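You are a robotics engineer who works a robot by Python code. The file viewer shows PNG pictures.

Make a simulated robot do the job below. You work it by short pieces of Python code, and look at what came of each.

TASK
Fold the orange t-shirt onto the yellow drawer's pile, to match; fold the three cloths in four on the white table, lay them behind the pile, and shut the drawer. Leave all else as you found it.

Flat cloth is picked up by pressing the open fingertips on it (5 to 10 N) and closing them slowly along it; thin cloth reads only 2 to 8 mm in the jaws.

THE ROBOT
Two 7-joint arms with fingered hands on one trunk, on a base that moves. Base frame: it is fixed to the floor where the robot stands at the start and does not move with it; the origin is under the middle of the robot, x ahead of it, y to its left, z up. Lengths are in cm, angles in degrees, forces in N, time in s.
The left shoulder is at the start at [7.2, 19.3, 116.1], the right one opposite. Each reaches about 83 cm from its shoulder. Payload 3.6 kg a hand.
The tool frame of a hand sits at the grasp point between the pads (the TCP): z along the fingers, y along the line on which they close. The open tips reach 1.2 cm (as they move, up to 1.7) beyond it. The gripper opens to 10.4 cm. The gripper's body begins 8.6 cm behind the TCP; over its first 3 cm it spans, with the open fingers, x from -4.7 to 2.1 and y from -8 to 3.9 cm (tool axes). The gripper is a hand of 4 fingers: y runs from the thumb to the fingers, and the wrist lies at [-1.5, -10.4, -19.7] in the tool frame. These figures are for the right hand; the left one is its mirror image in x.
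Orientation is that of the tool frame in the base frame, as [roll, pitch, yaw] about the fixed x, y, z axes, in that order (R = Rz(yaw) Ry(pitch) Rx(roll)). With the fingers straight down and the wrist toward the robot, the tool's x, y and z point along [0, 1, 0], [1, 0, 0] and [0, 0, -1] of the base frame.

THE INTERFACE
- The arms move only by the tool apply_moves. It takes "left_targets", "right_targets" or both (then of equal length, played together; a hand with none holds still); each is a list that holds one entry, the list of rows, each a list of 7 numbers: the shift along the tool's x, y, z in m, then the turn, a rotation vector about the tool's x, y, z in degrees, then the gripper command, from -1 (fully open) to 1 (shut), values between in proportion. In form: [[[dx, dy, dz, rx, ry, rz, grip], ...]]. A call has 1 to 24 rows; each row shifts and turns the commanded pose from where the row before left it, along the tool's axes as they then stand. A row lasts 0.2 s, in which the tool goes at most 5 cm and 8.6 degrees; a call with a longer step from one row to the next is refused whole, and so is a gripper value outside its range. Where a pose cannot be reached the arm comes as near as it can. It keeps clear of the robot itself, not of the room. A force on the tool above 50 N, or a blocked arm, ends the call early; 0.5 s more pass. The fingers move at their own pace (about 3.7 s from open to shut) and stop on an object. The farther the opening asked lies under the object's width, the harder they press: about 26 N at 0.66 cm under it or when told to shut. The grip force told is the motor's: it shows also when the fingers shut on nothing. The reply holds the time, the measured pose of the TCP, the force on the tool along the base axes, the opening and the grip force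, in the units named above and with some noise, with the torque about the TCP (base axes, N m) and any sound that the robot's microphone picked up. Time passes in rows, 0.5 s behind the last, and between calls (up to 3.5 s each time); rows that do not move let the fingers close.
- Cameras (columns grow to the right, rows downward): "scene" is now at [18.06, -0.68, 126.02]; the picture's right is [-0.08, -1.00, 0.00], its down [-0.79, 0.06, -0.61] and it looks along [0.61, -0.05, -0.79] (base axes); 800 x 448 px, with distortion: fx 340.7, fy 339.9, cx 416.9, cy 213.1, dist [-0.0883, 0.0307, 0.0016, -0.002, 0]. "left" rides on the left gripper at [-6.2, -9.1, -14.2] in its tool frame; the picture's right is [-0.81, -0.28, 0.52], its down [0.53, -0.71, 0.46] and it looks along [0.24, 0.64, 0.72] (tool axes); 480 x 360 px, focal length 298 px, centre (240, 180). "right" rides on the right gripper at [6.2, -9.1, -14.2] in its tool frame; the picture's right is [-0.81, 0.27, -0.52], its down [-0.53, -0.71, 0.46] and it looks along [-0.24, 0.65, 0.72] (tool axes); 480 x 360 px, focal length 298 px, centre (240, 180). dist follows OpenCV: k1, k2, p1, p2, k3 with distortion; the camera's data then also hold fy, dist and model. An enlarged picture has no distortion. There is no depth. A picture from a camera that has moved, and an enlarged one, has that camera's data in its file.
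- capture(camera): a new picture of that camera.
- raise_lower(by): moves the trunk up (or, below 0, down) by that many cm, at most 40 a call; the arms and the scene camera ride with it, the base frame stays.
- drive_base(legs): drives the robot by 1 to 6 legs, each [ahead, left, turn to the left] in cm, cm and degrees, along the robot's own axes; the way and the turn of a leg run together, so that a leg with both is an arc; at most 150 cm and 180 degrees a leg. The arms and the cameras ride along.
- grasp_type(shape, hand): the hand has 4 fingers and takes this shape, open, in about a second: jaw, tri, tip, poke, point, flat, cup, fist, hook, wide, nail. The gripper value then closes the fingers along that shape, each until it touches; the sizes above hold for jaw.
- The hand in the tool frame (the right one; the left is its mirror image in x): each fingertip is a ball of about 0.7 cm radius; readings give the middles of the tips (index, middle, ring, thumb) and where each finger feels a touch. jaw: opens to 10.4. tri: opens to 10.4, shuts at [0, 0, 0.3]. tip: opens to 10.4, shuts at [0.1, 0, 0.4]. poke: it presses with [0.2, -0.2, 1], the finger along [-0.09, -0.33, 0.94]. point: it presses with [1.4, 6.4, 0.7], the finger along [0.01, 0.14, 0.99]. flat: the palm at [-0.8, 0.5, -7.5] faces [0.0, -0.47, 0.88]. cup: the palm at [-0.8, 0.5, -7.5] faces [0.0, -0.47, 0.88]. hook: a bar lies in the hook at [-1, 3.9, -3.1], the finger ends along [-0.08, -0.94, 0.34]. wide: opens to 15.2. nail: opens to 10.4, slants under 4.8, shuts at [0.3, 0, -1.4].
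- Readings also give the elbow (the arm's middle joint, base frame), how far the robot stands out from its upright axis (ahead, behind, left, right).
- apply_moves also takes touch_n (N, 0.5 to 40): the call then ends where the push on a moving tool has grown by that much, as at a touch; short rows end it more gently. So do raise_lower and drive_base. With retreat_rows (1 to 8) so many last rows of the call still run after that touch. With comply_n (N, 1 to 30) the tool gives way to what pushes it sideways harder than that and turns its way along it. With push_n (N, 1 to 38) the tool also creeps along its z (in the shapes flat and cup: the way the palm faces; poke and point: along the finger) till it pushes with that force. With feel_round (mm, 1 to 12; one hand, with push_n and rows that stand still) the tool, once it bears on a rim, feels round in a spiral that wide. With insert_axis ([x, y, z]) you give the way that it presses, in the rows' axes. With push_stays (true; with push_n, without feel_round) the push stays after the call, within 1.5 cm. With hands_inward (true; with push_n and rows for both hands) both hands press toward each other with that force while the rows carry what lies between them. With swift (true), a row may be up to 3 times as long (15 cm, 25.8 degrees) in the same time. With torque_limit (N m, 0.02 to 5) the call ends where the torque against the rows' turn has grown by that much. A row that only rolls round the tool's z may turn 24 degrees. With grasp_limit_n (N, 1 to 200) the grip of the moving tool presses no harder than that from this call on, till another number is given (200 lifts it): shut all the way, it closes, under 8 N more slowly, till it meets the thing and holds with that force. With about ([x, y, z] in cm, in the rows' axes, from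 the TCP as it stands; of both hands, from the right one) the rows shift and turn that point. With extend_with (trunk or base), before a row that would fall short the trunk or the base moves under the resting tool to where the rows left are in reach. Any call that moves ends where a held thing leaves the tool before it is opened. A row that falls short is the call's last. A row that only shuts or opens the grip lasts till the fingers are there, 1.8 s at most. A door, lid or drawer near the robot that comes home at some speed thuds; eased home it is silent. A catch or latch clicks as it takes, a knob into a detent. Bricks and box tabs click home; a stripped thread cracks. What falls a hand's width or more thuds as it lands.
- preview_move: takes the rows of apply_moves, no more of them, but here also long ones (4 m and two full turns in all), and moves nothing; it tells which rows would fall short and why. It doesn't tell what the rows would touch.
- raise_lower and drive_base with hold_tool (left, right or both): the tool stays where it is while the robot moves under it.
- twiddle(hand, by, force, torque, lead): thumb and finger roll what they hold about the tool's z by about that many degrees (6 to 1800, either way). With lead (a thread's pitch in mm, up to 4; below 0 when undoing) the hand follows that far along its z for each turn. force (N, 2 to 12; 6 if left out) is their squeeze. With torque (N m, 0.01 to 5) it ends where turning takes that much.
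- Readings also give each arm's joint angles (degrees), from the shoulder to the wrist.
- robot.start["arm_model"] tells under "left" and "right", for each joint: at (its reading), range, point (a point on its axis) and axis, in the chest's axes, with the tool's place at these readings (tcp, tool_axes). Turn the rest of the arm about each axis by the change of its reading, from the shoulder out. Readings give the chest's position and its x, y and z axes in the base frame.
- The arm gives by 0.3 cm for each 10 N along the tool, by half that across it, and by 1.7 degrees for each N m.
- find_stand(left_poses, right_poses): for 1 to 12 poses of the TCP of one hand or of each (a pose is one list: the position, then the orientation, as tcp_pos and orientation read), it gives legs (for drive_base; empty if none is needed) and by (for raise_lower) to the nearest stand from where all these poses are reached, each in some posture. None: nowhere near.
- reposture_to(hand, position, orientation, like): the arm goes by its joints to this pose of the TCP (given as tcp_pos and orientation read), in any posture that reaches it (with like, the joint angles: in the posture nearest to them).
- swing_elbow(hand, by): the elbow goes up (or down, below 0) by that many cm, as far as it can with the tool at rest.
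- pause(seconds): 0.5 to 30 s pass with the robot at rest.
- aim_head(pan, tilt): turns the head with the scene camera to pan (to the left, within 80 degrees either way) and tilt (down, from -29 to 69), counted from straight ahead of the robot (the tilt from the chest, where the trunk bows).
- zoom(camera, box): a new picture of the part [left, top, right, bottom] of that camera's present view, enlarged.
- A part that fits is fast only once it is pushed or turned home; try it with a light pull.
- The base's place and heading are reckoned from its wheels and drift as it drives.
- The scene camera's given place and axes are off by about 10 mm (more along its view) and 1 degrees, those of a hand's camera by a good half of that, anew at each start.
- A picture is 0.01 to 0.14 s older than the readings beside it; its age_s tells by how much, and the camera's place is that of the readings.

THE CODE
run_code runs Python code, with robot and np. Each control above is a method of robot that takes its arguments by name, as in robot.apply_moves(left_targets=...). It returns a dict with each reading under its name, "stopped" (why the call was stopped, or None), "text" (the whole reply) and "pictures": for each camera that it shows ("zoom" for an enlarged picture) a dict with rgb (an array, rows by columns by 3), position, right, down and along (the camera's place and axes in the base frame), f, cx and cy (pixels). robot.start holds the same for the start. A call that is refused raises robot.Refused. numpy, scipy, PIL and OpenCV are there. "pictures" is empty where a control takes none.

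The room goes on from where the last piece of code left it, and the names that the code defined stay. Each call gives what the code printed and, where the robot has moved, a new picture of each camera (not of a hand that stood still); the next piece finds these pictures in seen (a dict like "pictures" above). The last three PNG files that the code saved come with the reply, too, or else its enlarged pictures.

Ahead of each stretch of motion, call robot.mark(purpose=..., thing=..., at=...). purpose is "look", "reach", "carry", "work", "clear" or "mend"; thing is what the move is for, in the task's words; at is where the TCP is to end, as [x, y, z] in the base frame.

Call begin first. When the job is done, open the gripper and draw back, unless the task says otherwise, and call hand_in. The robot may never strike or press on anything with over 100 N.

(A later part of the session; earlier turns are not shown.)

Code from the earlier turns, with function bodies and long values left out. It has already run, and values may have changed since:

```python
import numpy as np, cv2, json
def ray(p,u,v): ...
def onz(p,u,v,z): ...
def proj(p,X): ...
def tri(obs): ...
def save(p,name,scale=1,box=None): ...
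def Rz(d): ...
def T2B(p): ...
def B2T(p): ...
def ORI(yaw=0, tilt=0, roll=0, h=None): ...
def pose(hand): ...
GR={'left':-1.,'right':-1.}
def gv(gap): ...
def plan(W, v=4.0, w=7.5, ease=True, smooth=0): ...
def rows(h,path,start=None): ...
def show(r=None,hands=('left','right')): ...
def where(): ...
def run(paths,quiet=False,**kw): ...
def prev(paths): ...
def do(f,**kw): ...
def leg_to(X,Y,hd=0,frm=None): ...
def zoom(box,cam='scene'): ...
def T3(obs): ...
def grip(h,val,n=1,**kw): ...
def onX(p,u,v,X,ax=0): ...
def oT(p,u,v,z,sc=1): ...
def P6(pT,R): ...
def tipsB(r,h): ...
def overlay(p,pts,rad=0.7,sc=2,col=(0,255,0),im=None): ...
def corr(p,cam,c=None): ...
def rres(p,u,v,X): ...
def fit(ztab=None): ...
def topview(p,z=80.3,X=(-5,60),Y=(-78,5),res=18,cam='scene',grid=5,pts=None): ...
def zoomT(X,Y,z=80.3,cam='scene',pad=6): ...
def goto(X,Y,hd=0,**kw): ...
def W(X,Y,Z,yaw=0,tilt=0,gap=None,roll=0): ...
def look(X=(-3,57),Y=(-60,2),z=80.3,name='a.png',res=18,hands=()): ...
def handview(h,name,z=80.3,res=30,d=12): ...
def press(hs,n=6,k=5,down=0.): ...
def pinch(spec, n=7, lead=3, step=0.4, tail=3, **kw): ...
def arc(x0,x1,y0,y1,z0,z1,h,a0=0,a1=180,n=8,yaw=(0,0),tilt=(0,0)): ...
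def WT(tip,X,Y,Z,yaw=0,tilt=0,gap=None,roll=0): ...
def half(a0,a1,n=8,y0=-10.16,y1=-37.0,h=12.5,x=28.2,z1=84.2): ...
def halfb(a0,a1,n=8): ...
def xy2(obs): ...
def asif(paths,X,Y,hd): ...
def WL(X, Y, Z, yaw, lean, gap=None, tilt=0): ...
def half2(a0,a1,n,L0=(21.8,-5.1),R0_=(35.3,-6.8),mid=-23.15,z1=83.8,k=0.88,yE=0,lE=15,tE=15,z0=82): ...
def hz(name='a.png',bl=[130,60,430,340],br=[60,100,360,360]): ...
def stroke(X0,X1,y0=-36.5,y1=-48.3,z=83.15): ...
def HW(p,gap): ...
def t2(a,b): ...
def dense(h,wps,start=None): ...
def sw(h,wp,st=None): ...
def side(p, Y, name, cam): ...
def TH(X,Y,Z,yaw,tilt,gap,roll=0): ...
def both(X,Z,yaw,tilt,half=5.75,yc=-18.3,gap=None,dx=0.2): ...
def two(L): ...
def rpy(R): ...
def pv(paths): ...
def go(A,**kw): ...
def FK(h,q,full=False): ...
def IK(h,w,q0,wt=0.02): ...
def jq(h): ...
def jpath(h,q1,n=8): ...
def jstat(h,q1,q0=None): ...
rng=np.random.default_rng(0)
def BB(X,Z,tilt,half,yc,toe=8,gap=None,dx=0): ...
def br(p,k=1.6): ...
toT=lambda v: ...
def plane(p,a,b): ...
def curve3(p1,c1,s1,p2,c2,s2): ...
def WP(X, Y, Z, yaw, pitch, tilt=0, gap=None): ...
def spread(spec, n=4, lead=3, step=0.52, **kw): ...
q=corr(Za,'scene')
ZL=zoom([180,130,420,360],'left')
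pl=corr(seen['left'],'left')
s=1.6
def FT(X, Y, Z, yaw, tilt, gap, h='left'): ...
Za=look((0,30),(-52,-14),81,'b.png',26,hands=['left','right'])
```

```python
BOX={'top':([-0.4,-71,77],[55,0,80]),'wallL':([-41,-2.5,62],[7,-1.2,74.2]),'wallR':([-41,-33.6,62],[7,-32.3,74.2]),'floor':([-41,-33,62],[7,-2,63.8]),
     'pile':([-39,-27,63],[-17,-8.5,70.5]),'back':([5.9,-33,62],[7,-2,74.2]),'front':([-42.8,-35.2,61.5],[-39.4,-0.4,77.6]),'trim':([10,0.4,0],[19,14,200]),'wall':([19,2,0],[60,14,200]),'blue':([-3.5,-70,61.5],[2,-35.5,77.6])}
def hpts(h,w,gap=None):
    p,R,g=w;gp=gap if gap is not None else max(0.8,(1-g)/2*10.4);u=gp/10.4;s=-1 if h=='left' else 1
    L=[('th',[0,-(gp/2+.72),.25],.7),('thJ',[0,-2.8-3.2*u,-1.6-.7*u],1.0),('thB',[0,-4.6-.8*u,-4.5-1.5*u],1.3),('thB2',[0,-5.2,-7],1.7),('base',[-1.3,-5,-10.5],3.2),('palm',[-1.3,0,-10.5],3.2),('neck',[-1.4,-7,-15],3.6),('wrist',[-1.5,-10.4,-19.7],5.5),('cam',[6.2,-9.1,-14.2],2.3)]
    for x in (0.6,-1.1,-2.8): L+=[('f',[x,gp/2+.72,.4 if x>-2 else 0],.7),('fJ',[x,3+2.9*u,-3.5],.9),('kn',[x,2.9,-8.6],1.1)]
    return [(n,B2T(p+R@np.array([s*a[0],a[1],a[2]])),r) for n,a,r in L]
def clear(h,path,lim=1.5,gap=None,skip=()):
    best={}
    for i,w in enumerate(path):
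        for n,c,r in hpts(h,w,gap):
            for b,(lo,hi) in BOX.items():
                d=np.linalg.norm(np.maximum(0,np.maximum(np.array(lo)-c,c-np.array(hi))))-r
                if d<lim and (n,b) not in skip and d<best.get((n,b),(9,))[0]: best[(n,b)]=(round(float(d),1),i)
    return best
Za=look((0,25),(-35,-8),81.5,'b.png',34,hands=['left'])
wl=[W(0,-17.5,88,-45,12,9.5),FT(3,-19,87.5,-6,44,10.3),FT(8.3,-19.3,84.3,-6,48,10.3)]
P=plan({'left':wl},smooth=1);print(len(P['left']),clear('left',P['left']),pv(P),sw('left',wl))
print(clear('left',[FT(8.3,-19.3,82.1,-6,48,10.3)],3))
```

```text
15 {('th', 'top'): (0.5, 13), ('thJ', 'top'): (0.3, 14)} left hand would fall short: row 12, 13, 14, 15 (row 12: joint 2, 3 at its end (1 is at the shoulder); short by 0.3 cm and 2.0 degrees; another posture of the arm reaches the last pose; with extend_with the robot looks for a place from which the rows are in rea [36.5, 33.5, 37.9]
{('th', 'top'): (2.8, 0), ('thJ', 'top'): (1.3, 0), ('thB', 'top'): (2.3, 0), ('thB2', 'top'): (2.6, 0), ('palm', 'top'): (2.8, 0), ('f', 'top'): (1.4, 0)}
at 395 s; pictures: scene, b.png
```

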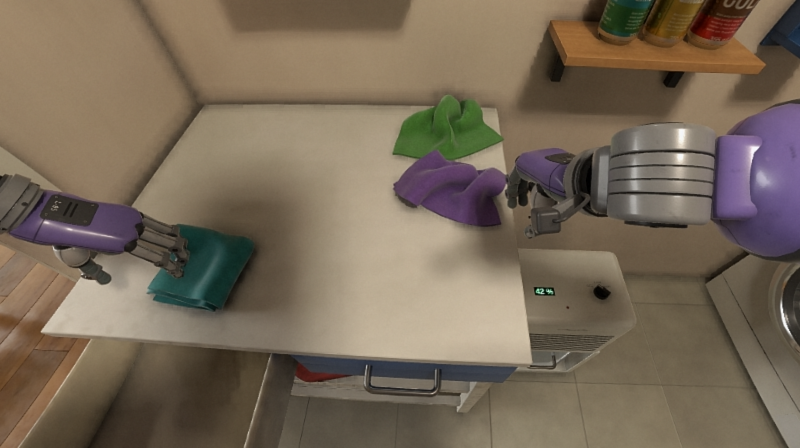

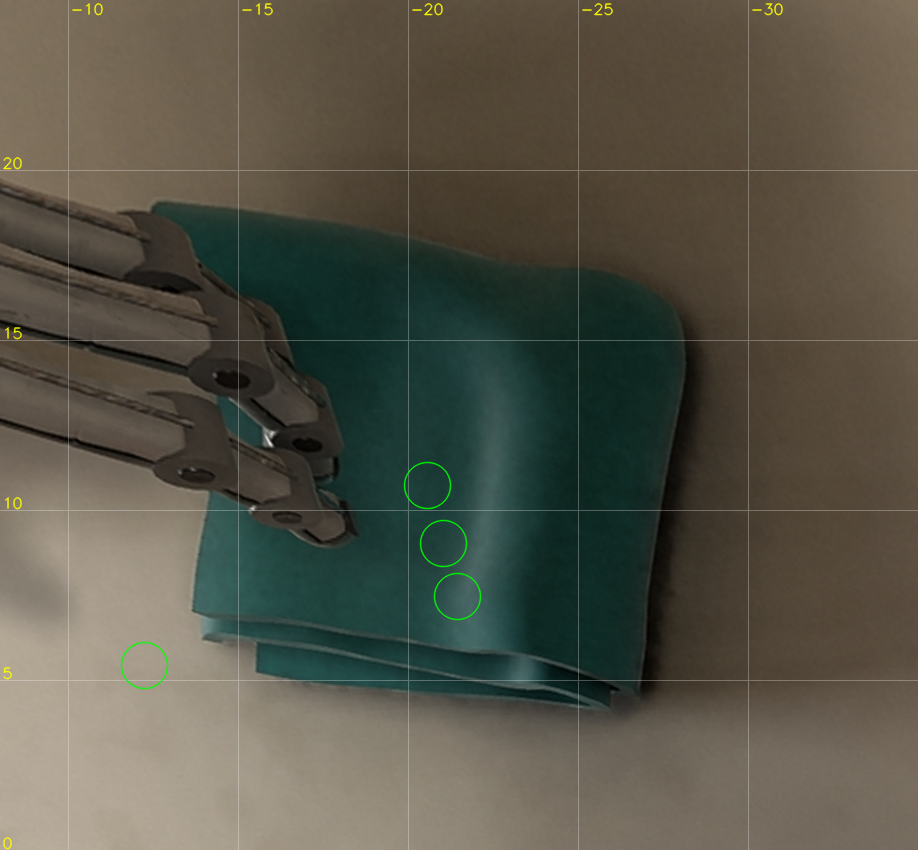

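```python
for yw in (-20,-35,-50):
    wl=[W(0,-17.5,88,-60,12,9.5),FT(3,-19,87.5,yw,44,10.3),FT(8.3,-19.3,84.3,yw,48,10.3),FT(8.3,-19.3,82.1,yw,48,10.3),FT(-0.5,-19.3,82.1,yw,48,10.3)]
    P=plan({'left':wl},smooth=1);print(yw,len(P['left']),clear('left',P['left']),pv(P)[:120],sw('left',wl))
w=FT(3,-19,87.5,-6,44,10.3)
res=[];seenq=[]
for k in range(60):
    q0=np.array([rng.uniform(-60,160),rng.uniform(-20,140),rng.uniform(-140,140),110,rng.uniform(-140,140),rng.uniform(-100,100),rng.uniform(-140,140)])
    q1,e=IK('left',w,q0,0.003)
    if e<0.2 and not any(np.abs(q1-a).max()<15 for a in seenq):
        seenq.append(q1);res.append((np.round(q1),np.round(jstat('left',q1),1),np.round(B2T(FK('left',q1,True)[2][3]))))
for a in sorted(res,key=lambda a:a[1][4])[:12]: print(*a)
```

```text
-20 16 {('th', 'top'): (0.6, 11), ('f', 'top'): (1.4, 14)} left hand would fall short: row 12, 13 (row 12: joint 2, 3 at its end (1 is at the shoulder); short by 3.2 cm and 3.0 de [39.6, 37.8, 42.0, 43.6, 42.7]
-35 15 {('th', 'top'): (0.1, 10), ('thJ', 'top'): (0.8, 10), ('f', 'top'): (1.4, 13)} left hand would fall short: row 11, 12 (row 11: joint 1, 3 at its end (1 is at the shoulder); short by 3.1 cm and 2.0 de [39.6, 42.7, 46.8, 48.2, 46.8]
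-50 14 {('th', 'top'): (0.0, 9), ('thJ', 'top'): (-0.7, 9), ('thB', 'top'): (0.1, 10), ('thB2', 'top'): (0.1, 10), ('base', 'top'): (-0.1, 10), ('f', 'top'): (1.4, 12)} left hand would fall short: row 8, 9, 10, 11 (row 8: joint 3, 5 at its end (1 is at the shoulder); short by 0.8 cm and 5 [39.6, 47.5, 51.7, 53.0, 50.9]
[ 105.  105. -146.  123.   78.   52.  -23.] [ 78.4  87.4   7.5 -19.6   8.6] [-35.  -8. 115.]
[  85.  100. -130.  123.   82.   59.  -24.] [ 77.5  87.4   7.8 -19.6   8.9] [-32.  -7. 116.]
[ 41.  97. -92. 123.  86.  66. -25.] [ 76.7  87.4   7.8 -19.6   9.6] [-29.  -7. 117.]
[ 25.  97. -77. 123.  87.  68. -25.] [ 76.6  87.4   7.7 -19.6   9.7] [-28.  -7. 117.]
[ -39.   41.   26.  123. -163.  -19. -155.] [ 81.5  94.1  19.7 -21.   11.6] [-47. -19. 105.]
[ -43.   46.   25.  123. -145.  -22. -171.] [ 80.7  90.8  17.9 -20.   12.5] [-46. -17. 107.]
[-53.  60.  24. 123.  62.  34. -13.] [ 75.8  87.4   9.4 -24.8  13.1] [-42. -12. 111.]
[-44.  48.  25. 123.  41.  24.   4.] [ 76.3  87.4  11.  -26.2  14.5] [-46. -16. 108.]
[-31.  28.  31. 123. -32.  21.  69.] [ 80.   87.4  18.5 -24.5  14.6] [-48. -25. 101.]
[-38.  39.  27. 123.  11.  19.  30.] [ 77.3  87.4  13.5 -25.8  15. ] [-48. -20. 105.]
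[ -31.   28.   31.  123.  148.  -21. -110.] [ 83.7  87.4   9.6 -38.9  21.9] [-48. -25. 101.]
[  36.  -19.   87.  123.   76. -105.  -77.] [ 83.7 107.9  19.2 -32.9  23.6] [-19. -44.  86.]
at 395 s; pictures: scene
```

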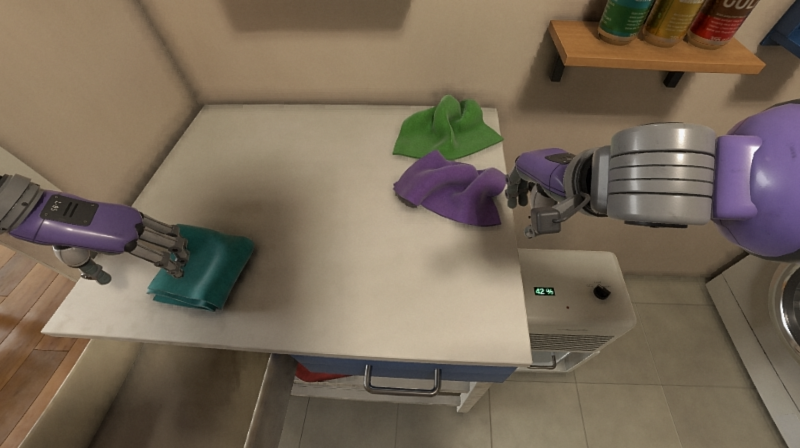

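```python
for yw in (20,30,45,55):
    wl=[W(6,-45,89,yw+10,20,8),TH(-6,-27,78,yw,48,8),TH(-2.5,-22,79.2,yw,50,8),W(-2,-22,81,yw,50,1),W(-7,-22,86,yw+10,48,1),W(-10,-21,78,75,35,1),W(-7,-23,66.3,90,12,1)]
    P=plan({'right':wl},smooth=0,v=4.5,w=8);print(yw,len(P['right']),clear('right',P['right']),pv(P)[:160],sw('right',wl))
```

```text
20 26 {('th', 'top'): (1.5, 13), ('f', 'top'): (1.4, 13), ('thB2', 'wallR'): (1.0, 24), ('base', 'wallR'): (-0.6, 25), ('neck', 'blue'): (0.2, 25), ('th', 'floor'): (1.3, 25), ('wrist', 'top'): (0.6, 25), ('wrist', 'blue'): (0.6, 25)} right hand would fall short: row 3, 4, 5, 12, 13, 14 (row 3: joint 4 at its end (1 is at the shoulder); short by 2.2 cm and 2.0 degrees; another posture of the  [26.9, 50.3, 53.9, 54.2, 48.7, 45.2, 52.2]
30 25 {('th', 'top'): (1.4, 13), ('thB2', 'wallR'): (1.0, 23), ('base', 'wallR'): (-0.6, 24), ('neck', 'blue'): (0.2, 24), ('th', 'floor'): (1.3, 24), ('wrist', 'top'): (0.6, 24), ('wrist', 'blue'): (0.6, 24)} right hand would fall short: row 3, 4 (row 3: joint 4 at its end (1 is at the shoulder); short by 2.2 cm and 3.0 degrees; another posture of the arm reaches the [26.2, 47.9, 51.5, 51.4, 46.0, 45.2, 52.2]
45 23 {('th', 'top'): (1.3, 13), ('thB2', 'wallR'): (1.0, 21), ('base', 'wallR'): (-0.6, 22), ('neck', 'blue'): (0.2, 22), ('th', 'floor'): (1.3, 22), ('wrist', 'top'): (0.6, 22), ('wrist', 'blue'): (0.6, 22)} every row is in reach [26.4, 45.0, 48.6, 48.1, 42.9, 45.2, 52.2]
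55 23 {('th', 'top'): (1.3, 14), ('f', 'top'): (1.4, 14), ('thB2', 'wallR'): (1.0, 21), ('base', 'wallR'): (-0.6, 22), ('neck', 'blue'): (0.2, 22), ('th', 'floor'): (1.3, 22), ('wrist', 'top'): (0.6, 22), ('wrist', 'blue'): (0.6, 22)} every row is in reach [27.5, 43.7, 47.4, 46.7, 41.8, 45.2, 52.2]
at 395 s; pictures: scene
```

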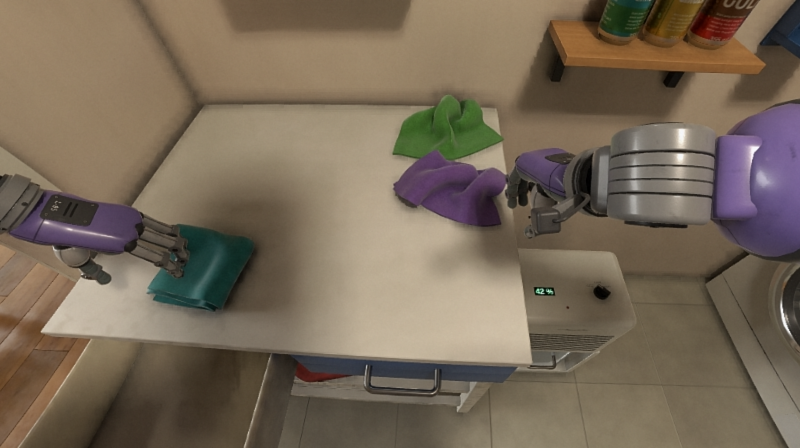

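```python
robot.mark(purpose='carry',thing='teal cloth',at=T2B([4.2,-21.5,82.5]).tolist())
r=go({'left':[W(12.6,-20.5,85.3,-80,0,5.2),W(13,-20.7,83.2,-80,0,5.0)]},v=[1.4,0.8])
p0,R0_=pose('left')
P=plan({'left':[W(4.2,-21.5,83.2,-45,0)]},v=1.1,w=4.5);print(pv(P))
P['left']=[(p0,R0_,GR['left'])]*4+P['left']
r=run(P,push_n=3)
Za=look((-10,20),(-38,-8),81.3,'b.png',30,hands=['left']);save(br(Za,1.3),'a.png',1.6)
```

```text
t 397.8 stopped: None
  left T [ 13.01 -20.68  83.18] yaw,tilt,roll [-79.8  -0.2   0.2] F [-0.1  0.1  0.3] gap 5.0 gf 0.2 elb [-16.  -9. 108.] q [ 82.  67. -64.  86. 113. -71. -80.]
  | left joints allow a turn about the tool's z of: [120.0, -210.0]
every row is in reach
t 401.1 stopped: None
  left T [  4.19 -21.57  82.64] yaw,tilt,roll [-44.9  -0.1   0.1] F [0.6 0.3 2.4] gap 5.04 gf 0.1 elb [-27.  -6. 116.] q [ 68.  92. -68. 118. 103. -32. -42.]
  | left joints allow a turn about the tool's z of: [170.0, -10.0]
at 401 s; pictures: scene, left, b.png, a.png
```

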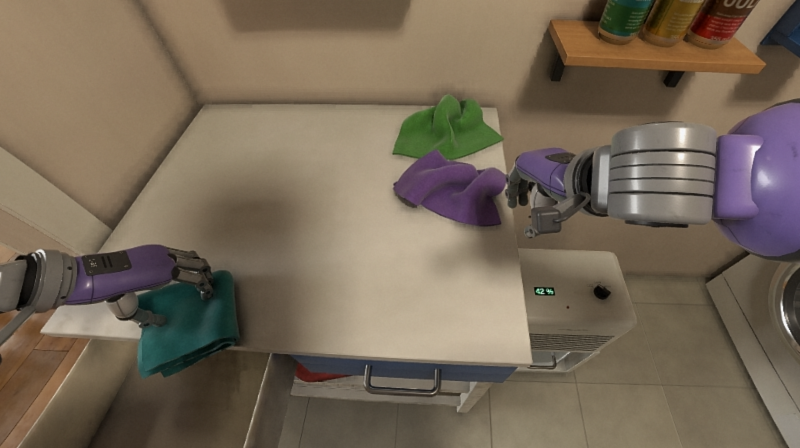

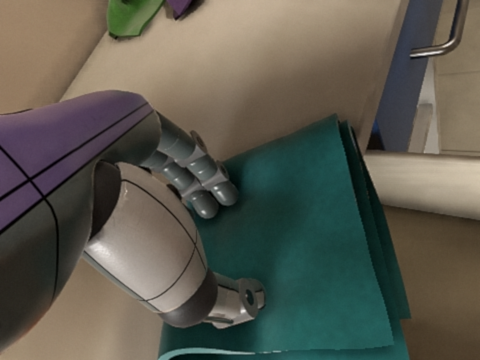

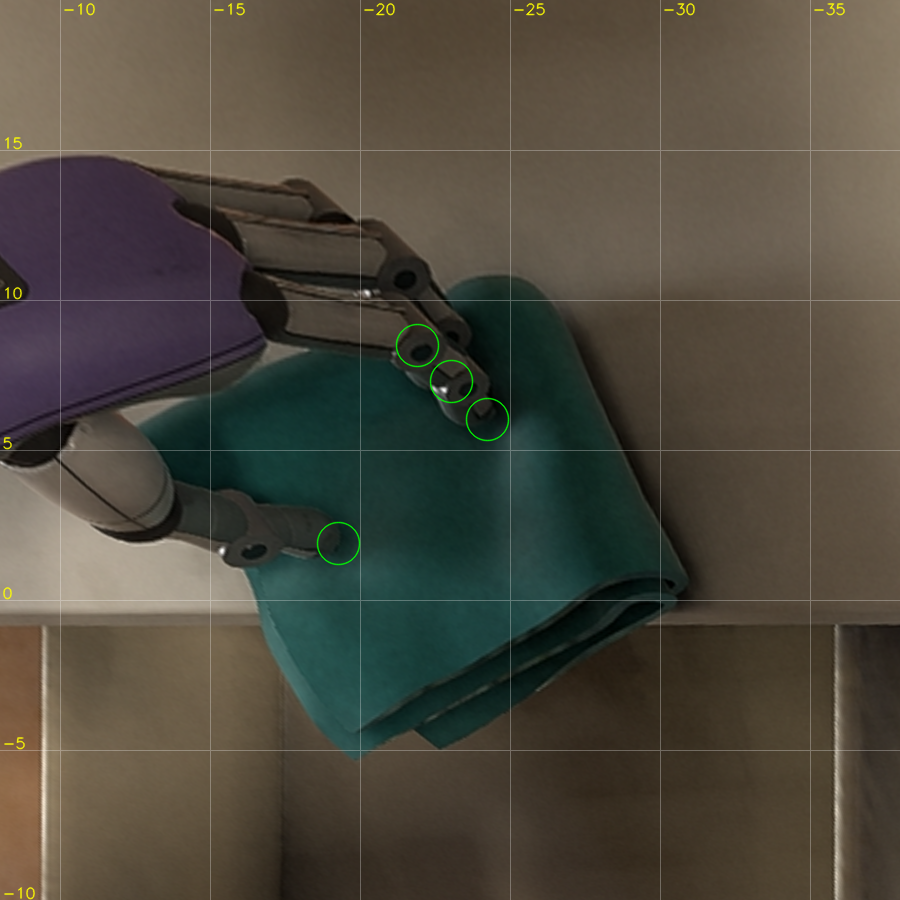

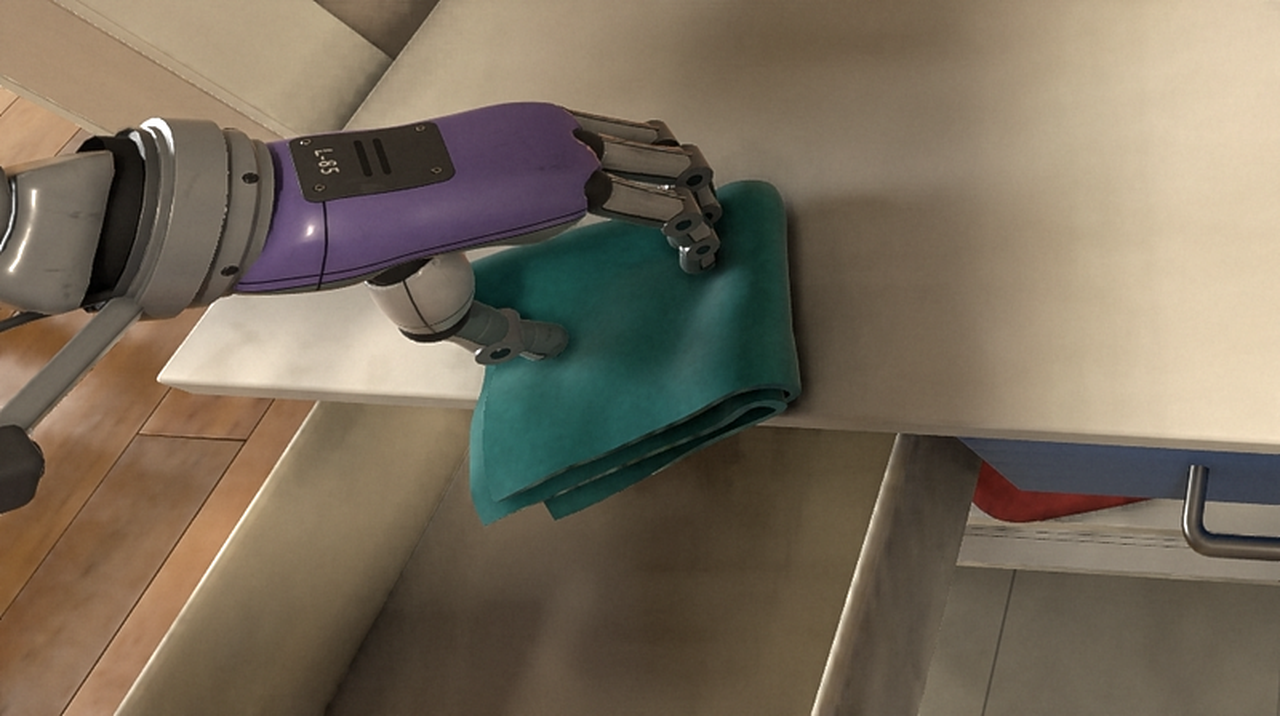

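```python
robot.mark(purpose='reach',thing='teal cloth',at=T2B([-1,-21.6,81.5]).tolist())
A={'left':[W(5.5,-21,87.5,-42,0,5),W(17,-19,92,-20,2,4),W(21,-18,92,-12,2,3.5)],
   'right':[W(11,-52,89,36,12,6),TH(-5,-31,81.5,38,42,8),TH(-6.5,-25,77.3,30,50,8)]}
P=plan(A,smooth=1,v=[4,4.3,2.5]);print(clear('right',P['right']),clear('left',P['left']))
r=go(A,smooth=1,v=[4,4.3,2.5])
Za=look((-10,20),(-38,-8),80.5,'b.png',30,hands=['right']);save(br(Za,1.3),'a.png',1.6)
```

```text
{} {}
t 404.7 stopped: None
  left T [ 20.97 -17.94  91.83] yaw,tilt,roll [-12.    1.8  -0.4] F [-0.6  0.3  0.1] gap 3.58 gf 0.1 elb [-18.  -8. 111.] q [ 83.  72. -56. 102.  75. -54.   8.]
  right T [ -3.93 -23.42  81.33] yaw,tilt,roll [29.8 50.1 -0. ] F [-0.1 -0.1  0.8] gap 7.88 gf 0.0 elb [-13. -63.  89.] q [  46.  -17. -103.   77.  -66.  -82.   89.]
  | left joints allow a turn about the tool's z of: [150.0, -170.0]
  | right joints allow a turn about the tool's z of: [10.0, -150.0]
at 405 s; pictures: scene, right, left, b.png, a.png
```

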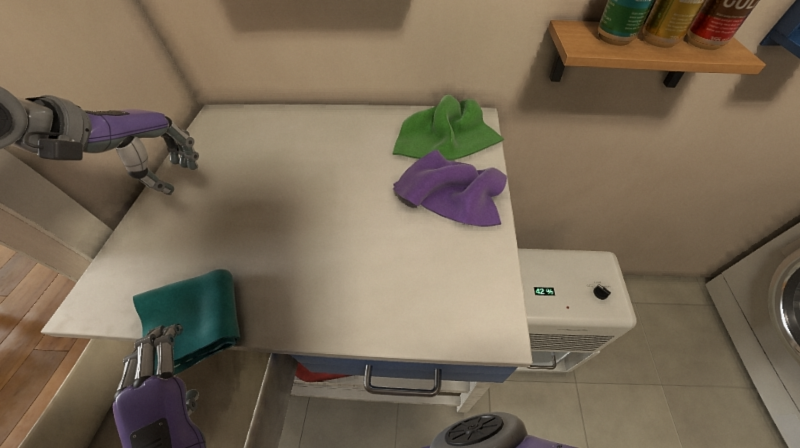

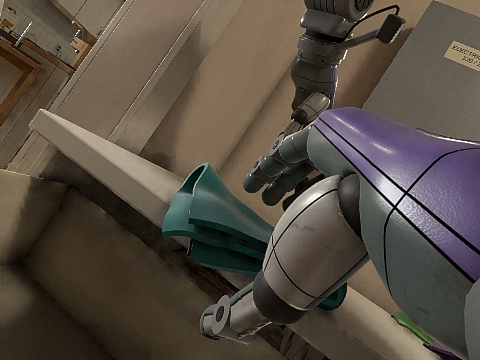

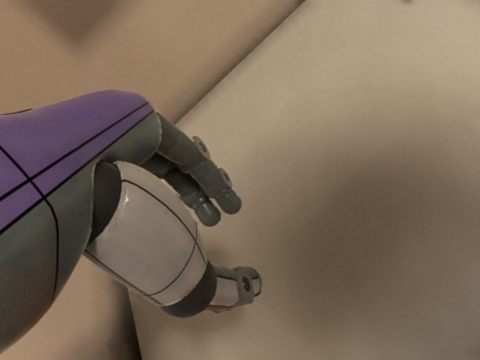

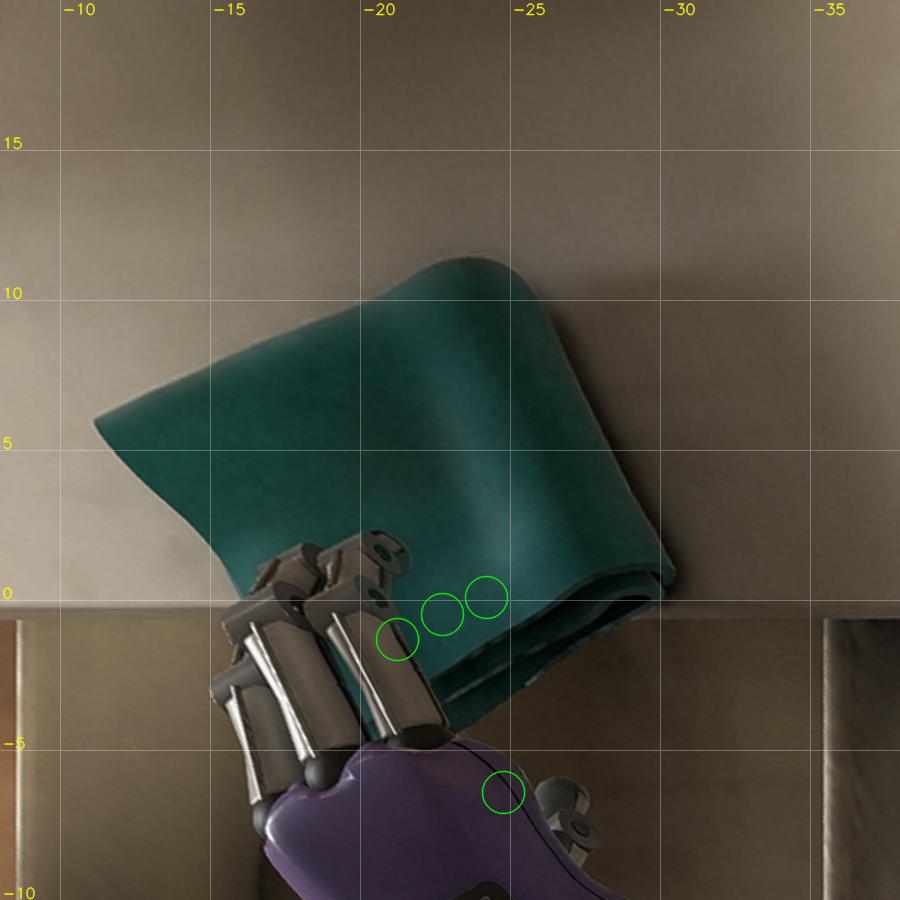

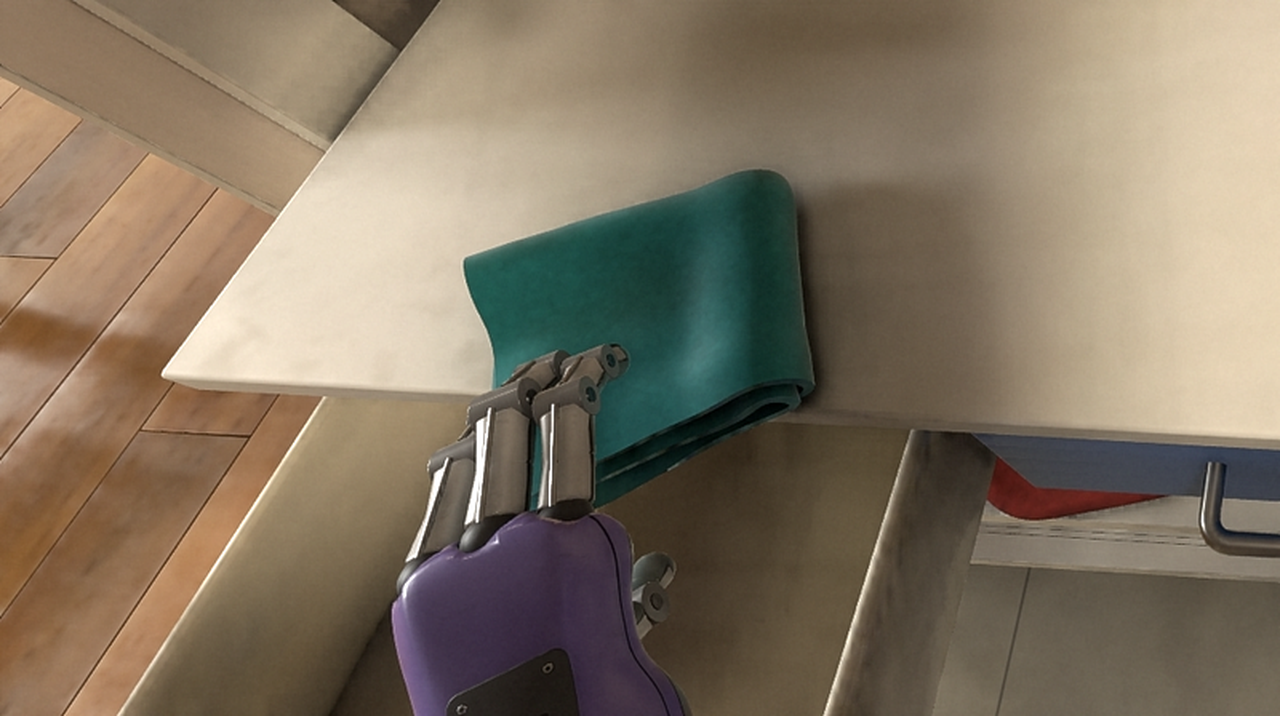

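```python
ZR=zoom([130,150,350,330],'right');save(br(ZR,1.4),'a.png',2)
qr=corr(ZR,'right');pr=corr(seen['right'],'right')
print(B2T(pr['position']))
for nm,u,v,Xs in [('layer2 corner',163,235,(-4,-5)),('layer3 corner',188,261,(-4,-5)),('top corner',188,220,(-3.5,-4.5))]:
    print(nm,[np.round(onX(pr,u,v,x),1) for x in Xs])
for h_ in [TH(-1.6,-22,77.5,30,50,8),TH(-1.6,-22,80,30,50,3)]:
    print([ (n,np.round(c,1).tolist(),np.round(proj(pr,T2B([c]))[0]).tolist()) for n,c,_ in hpts('right',h_) if n in('th','f')])
```

```text
[-21.67 -26.19  83.64]
layer2 corner [array([ -4. , -18.9,  78.8]), array([ -5. , -19.4,  79.1])]
layer3 corner [array([ -4. , -21.2,  78.5]), array([ -5. , -21.5,  78.8])]
top corner [array([ -3.5, -19.6,  80.4]), array([ -4.5, -20. ,  80.6])]
[('th', [-1.6, -22.0, 77.5], [202.0, 277.0]), ('f', [3.5, -18.4, 84.6], [233.0, 176.0]), ('f', [4.3, -19.9, 84.6], [249.0, 187.0]), ('f', [4.9, -21.5, 84.9], [266.0, 195.0])]
[('th', [-1.6, -22.0, 80.0], [222.0, 246.0]), ('f', [0.7, -20.0, 83.3], [232.0, 194.0]), ('f', [1.5, -21.5, 83.3], [250.0, 206.0]), ('f', [2.1, -23.1, 83.6], [270.0, 215.0])]
at 405 s; pictures: a.png
```

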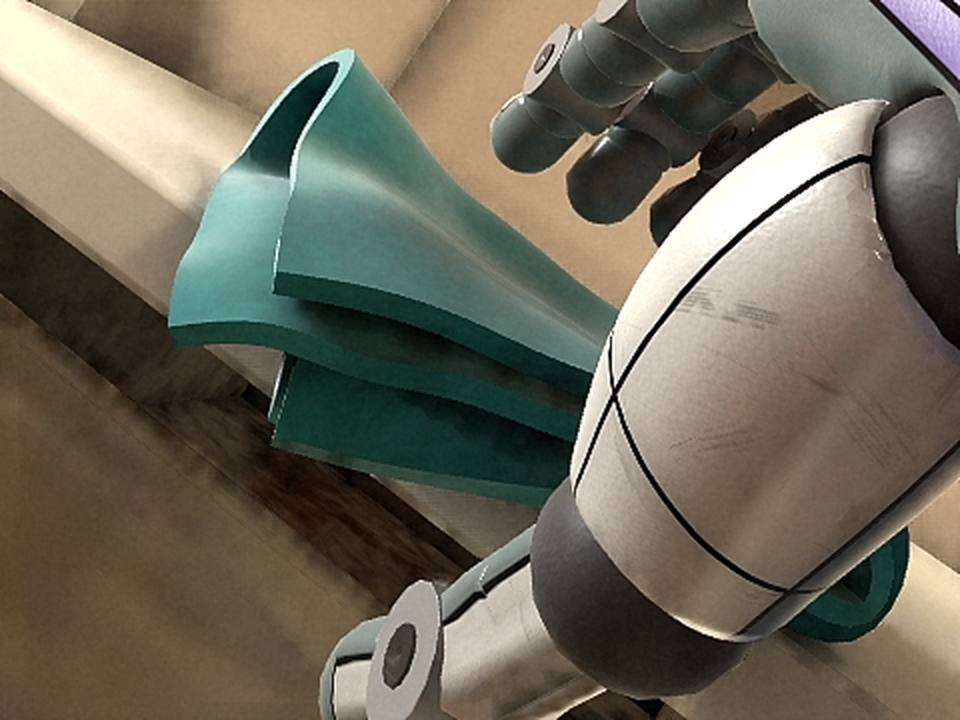

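```python
wl=[TH(-2.1,-22.3,77.1,30,50,7),TH(-1.5,-22.0,80.1,30,50,3.8),TH(-0.5,-21.6,81.1,30,50,1.6)]
P=plan({'right':wl},v=[1.3,0.3,0.35],ease=False);P['right']+=[(P['right'][-1][0],P['right'][-1][1],1.)]*2
print(len(P['right']),clear('right',P['right'],0.6),pv(P))
r=run(P,grasp_limit_n=16)
ZR=zoom([130,130,350,330],'right');save(br(ZR,1.4),'a.png',2)
Z=zoom([90,240,290,400]);save(br(Z,1.3),'b.png',1.6)
```

```text
13 {('th', 'top'): (0.3, 9)} every row is in reach
t 407.9 stopped: None
  right T [  0.07 -21.28  82.28] yaw,tilt,roll [29.8 49.8  0.2] F [-5.3 -1.2  0.3] gap 1.96 gf 5.6 elb [-14. -62.  88.] q [ 42. -19. -90.  74. -72. -69.  86.]
  | left_mean force: [-0.38, -0.03, -0.14]
  | right_mean force: [-2.6, -3.77, 0.39]
  | right_touch: [-, -, -, [-0.48, -2.26, 1.12]]
  | right joints allow a turn about the tool's z of: [0.0, -140.0]
at 408 s; pictures: scene, right, a.png, b.png
```

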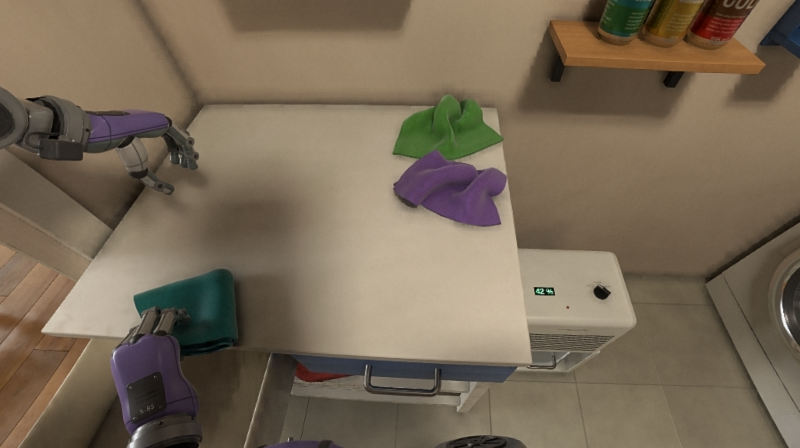

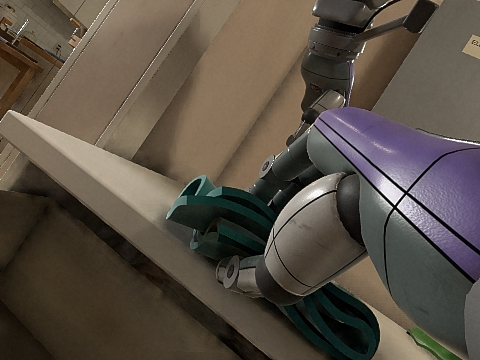

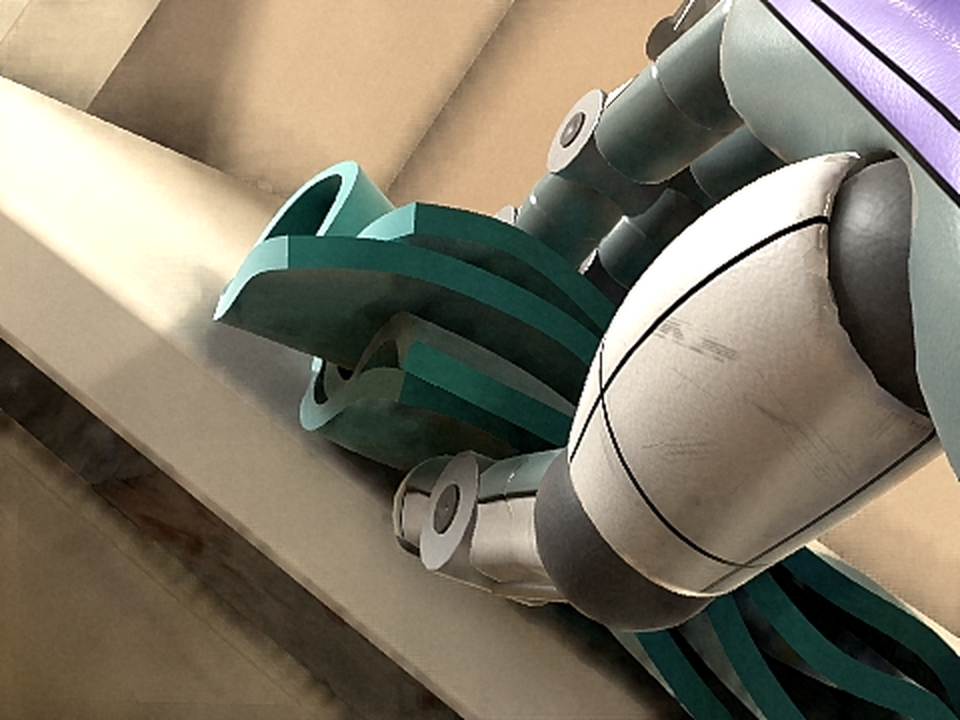

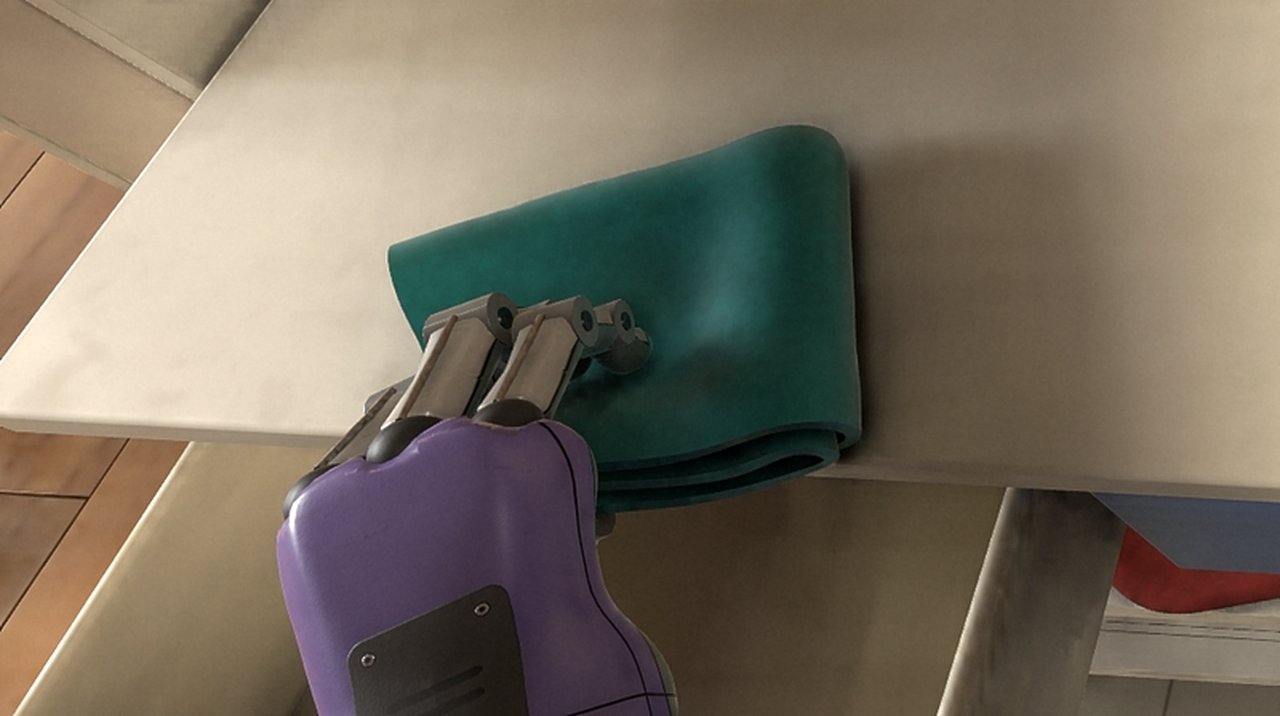

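```python
robot.mark(purpose='carry',thing='teal cloth',at=T2B([-8.5,-19.8,66.5]).tolist())
P=plan({'right':[W(0.0,-21.3,83.4,30,50)]},v=0.4,ease=False);P['right']+=[P['right'][-1]]*2
r=run(P)
if r['right_grip_force']>12 and r['right_finger_gap']>0.8:
    r=go({'right':[W(-1.5,-22,87.5,32,50),W(-9,-24,88,45,48)]},v=[1.5,2],smooth=1)
ZR=zoom([60,100,350,360],'right');save(br(ZR,1.4),'a.png',2)
Z=zoom([60,240,300,448]);save(br(Z,1.3),'b.png',1.6)
```

```text
t 409.5 stopped: None
  right T [  0.18 -21.28  83.43] yaw,tilt,roll [29.8 50.1 -0. ] F [-0.2 -0.1  0.5] gap 1.44 gf 7.6 elb [-14. -62.  88.] q [ 42. -19. -90.  76. -72. -70.  84.]
  | left_mean force: [-0.4, -0.11, -0.14]
  | right_mean force: [-0.11, -0.05, 0.57]
  | right joints allow a turn about the tool's z of: [0.0, -140.0]
at 409 s; pictures: scene, right, a.png, b.png
```

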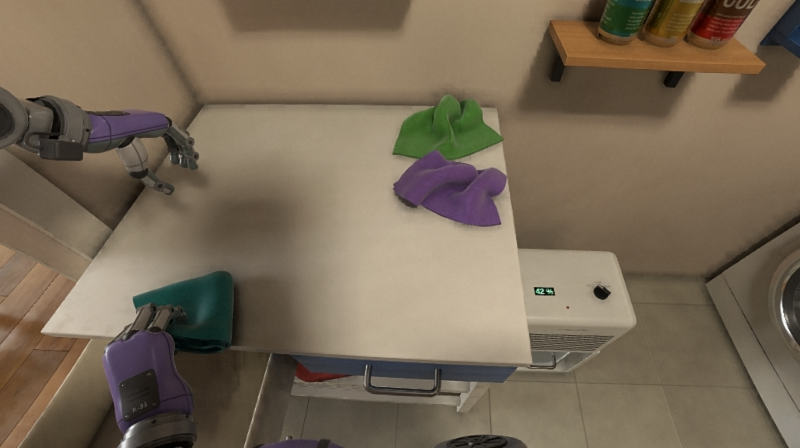

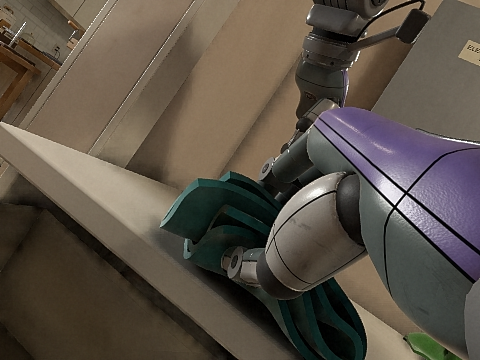

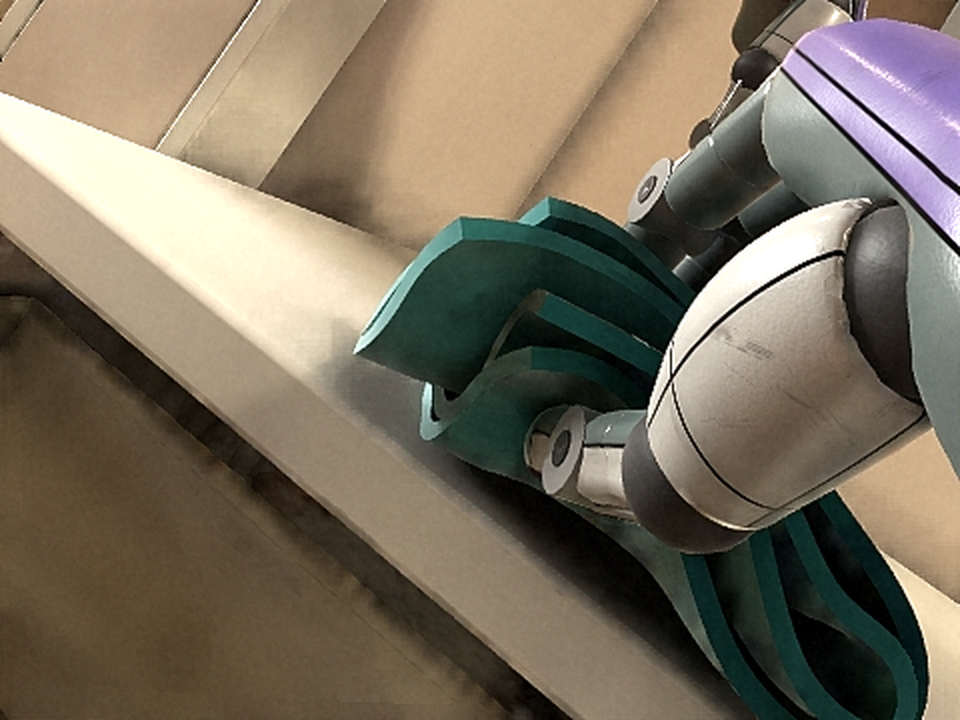

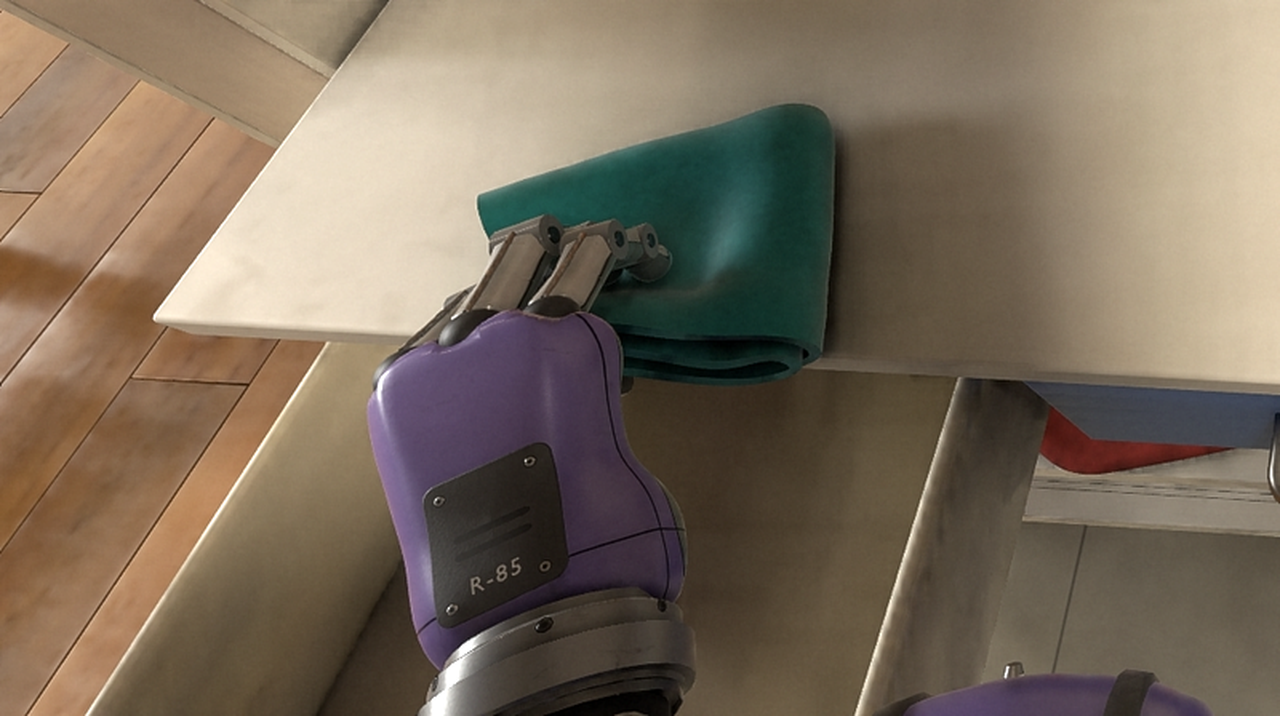

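```python
r=go({'right':[W(-0.5,-21.5,86.5,31,50),W(-5,-22,89,45,52),W(-9.5,-21,87,70,52)]},v=[1.2,2,2],w=6,smooth=1)
ZR=zoom([60,100,350,360],'right');save(br(ZR,1.4),'a.png',2)
Z=zoom([60,240,300,448]);save(br(Z,1.3),'b.png',1.6)
```

```text
t 412.2 stopped: None
  right T [ -9.5  -21.04  87.01] yaw,tilt,roll [70.4 52.2 -0.2] F [ 0.4 -1.1  0.6] gap 0.76 gf 7.0 elb [ -9. -70.  87.] q [ 48.  -2. -92. 102. -50. -37.  67.]
  | right joints allow a turn about the tool's z of: [30.0, -90.0]
at 413 s; pictures: scene, right, a.png, b.png
```

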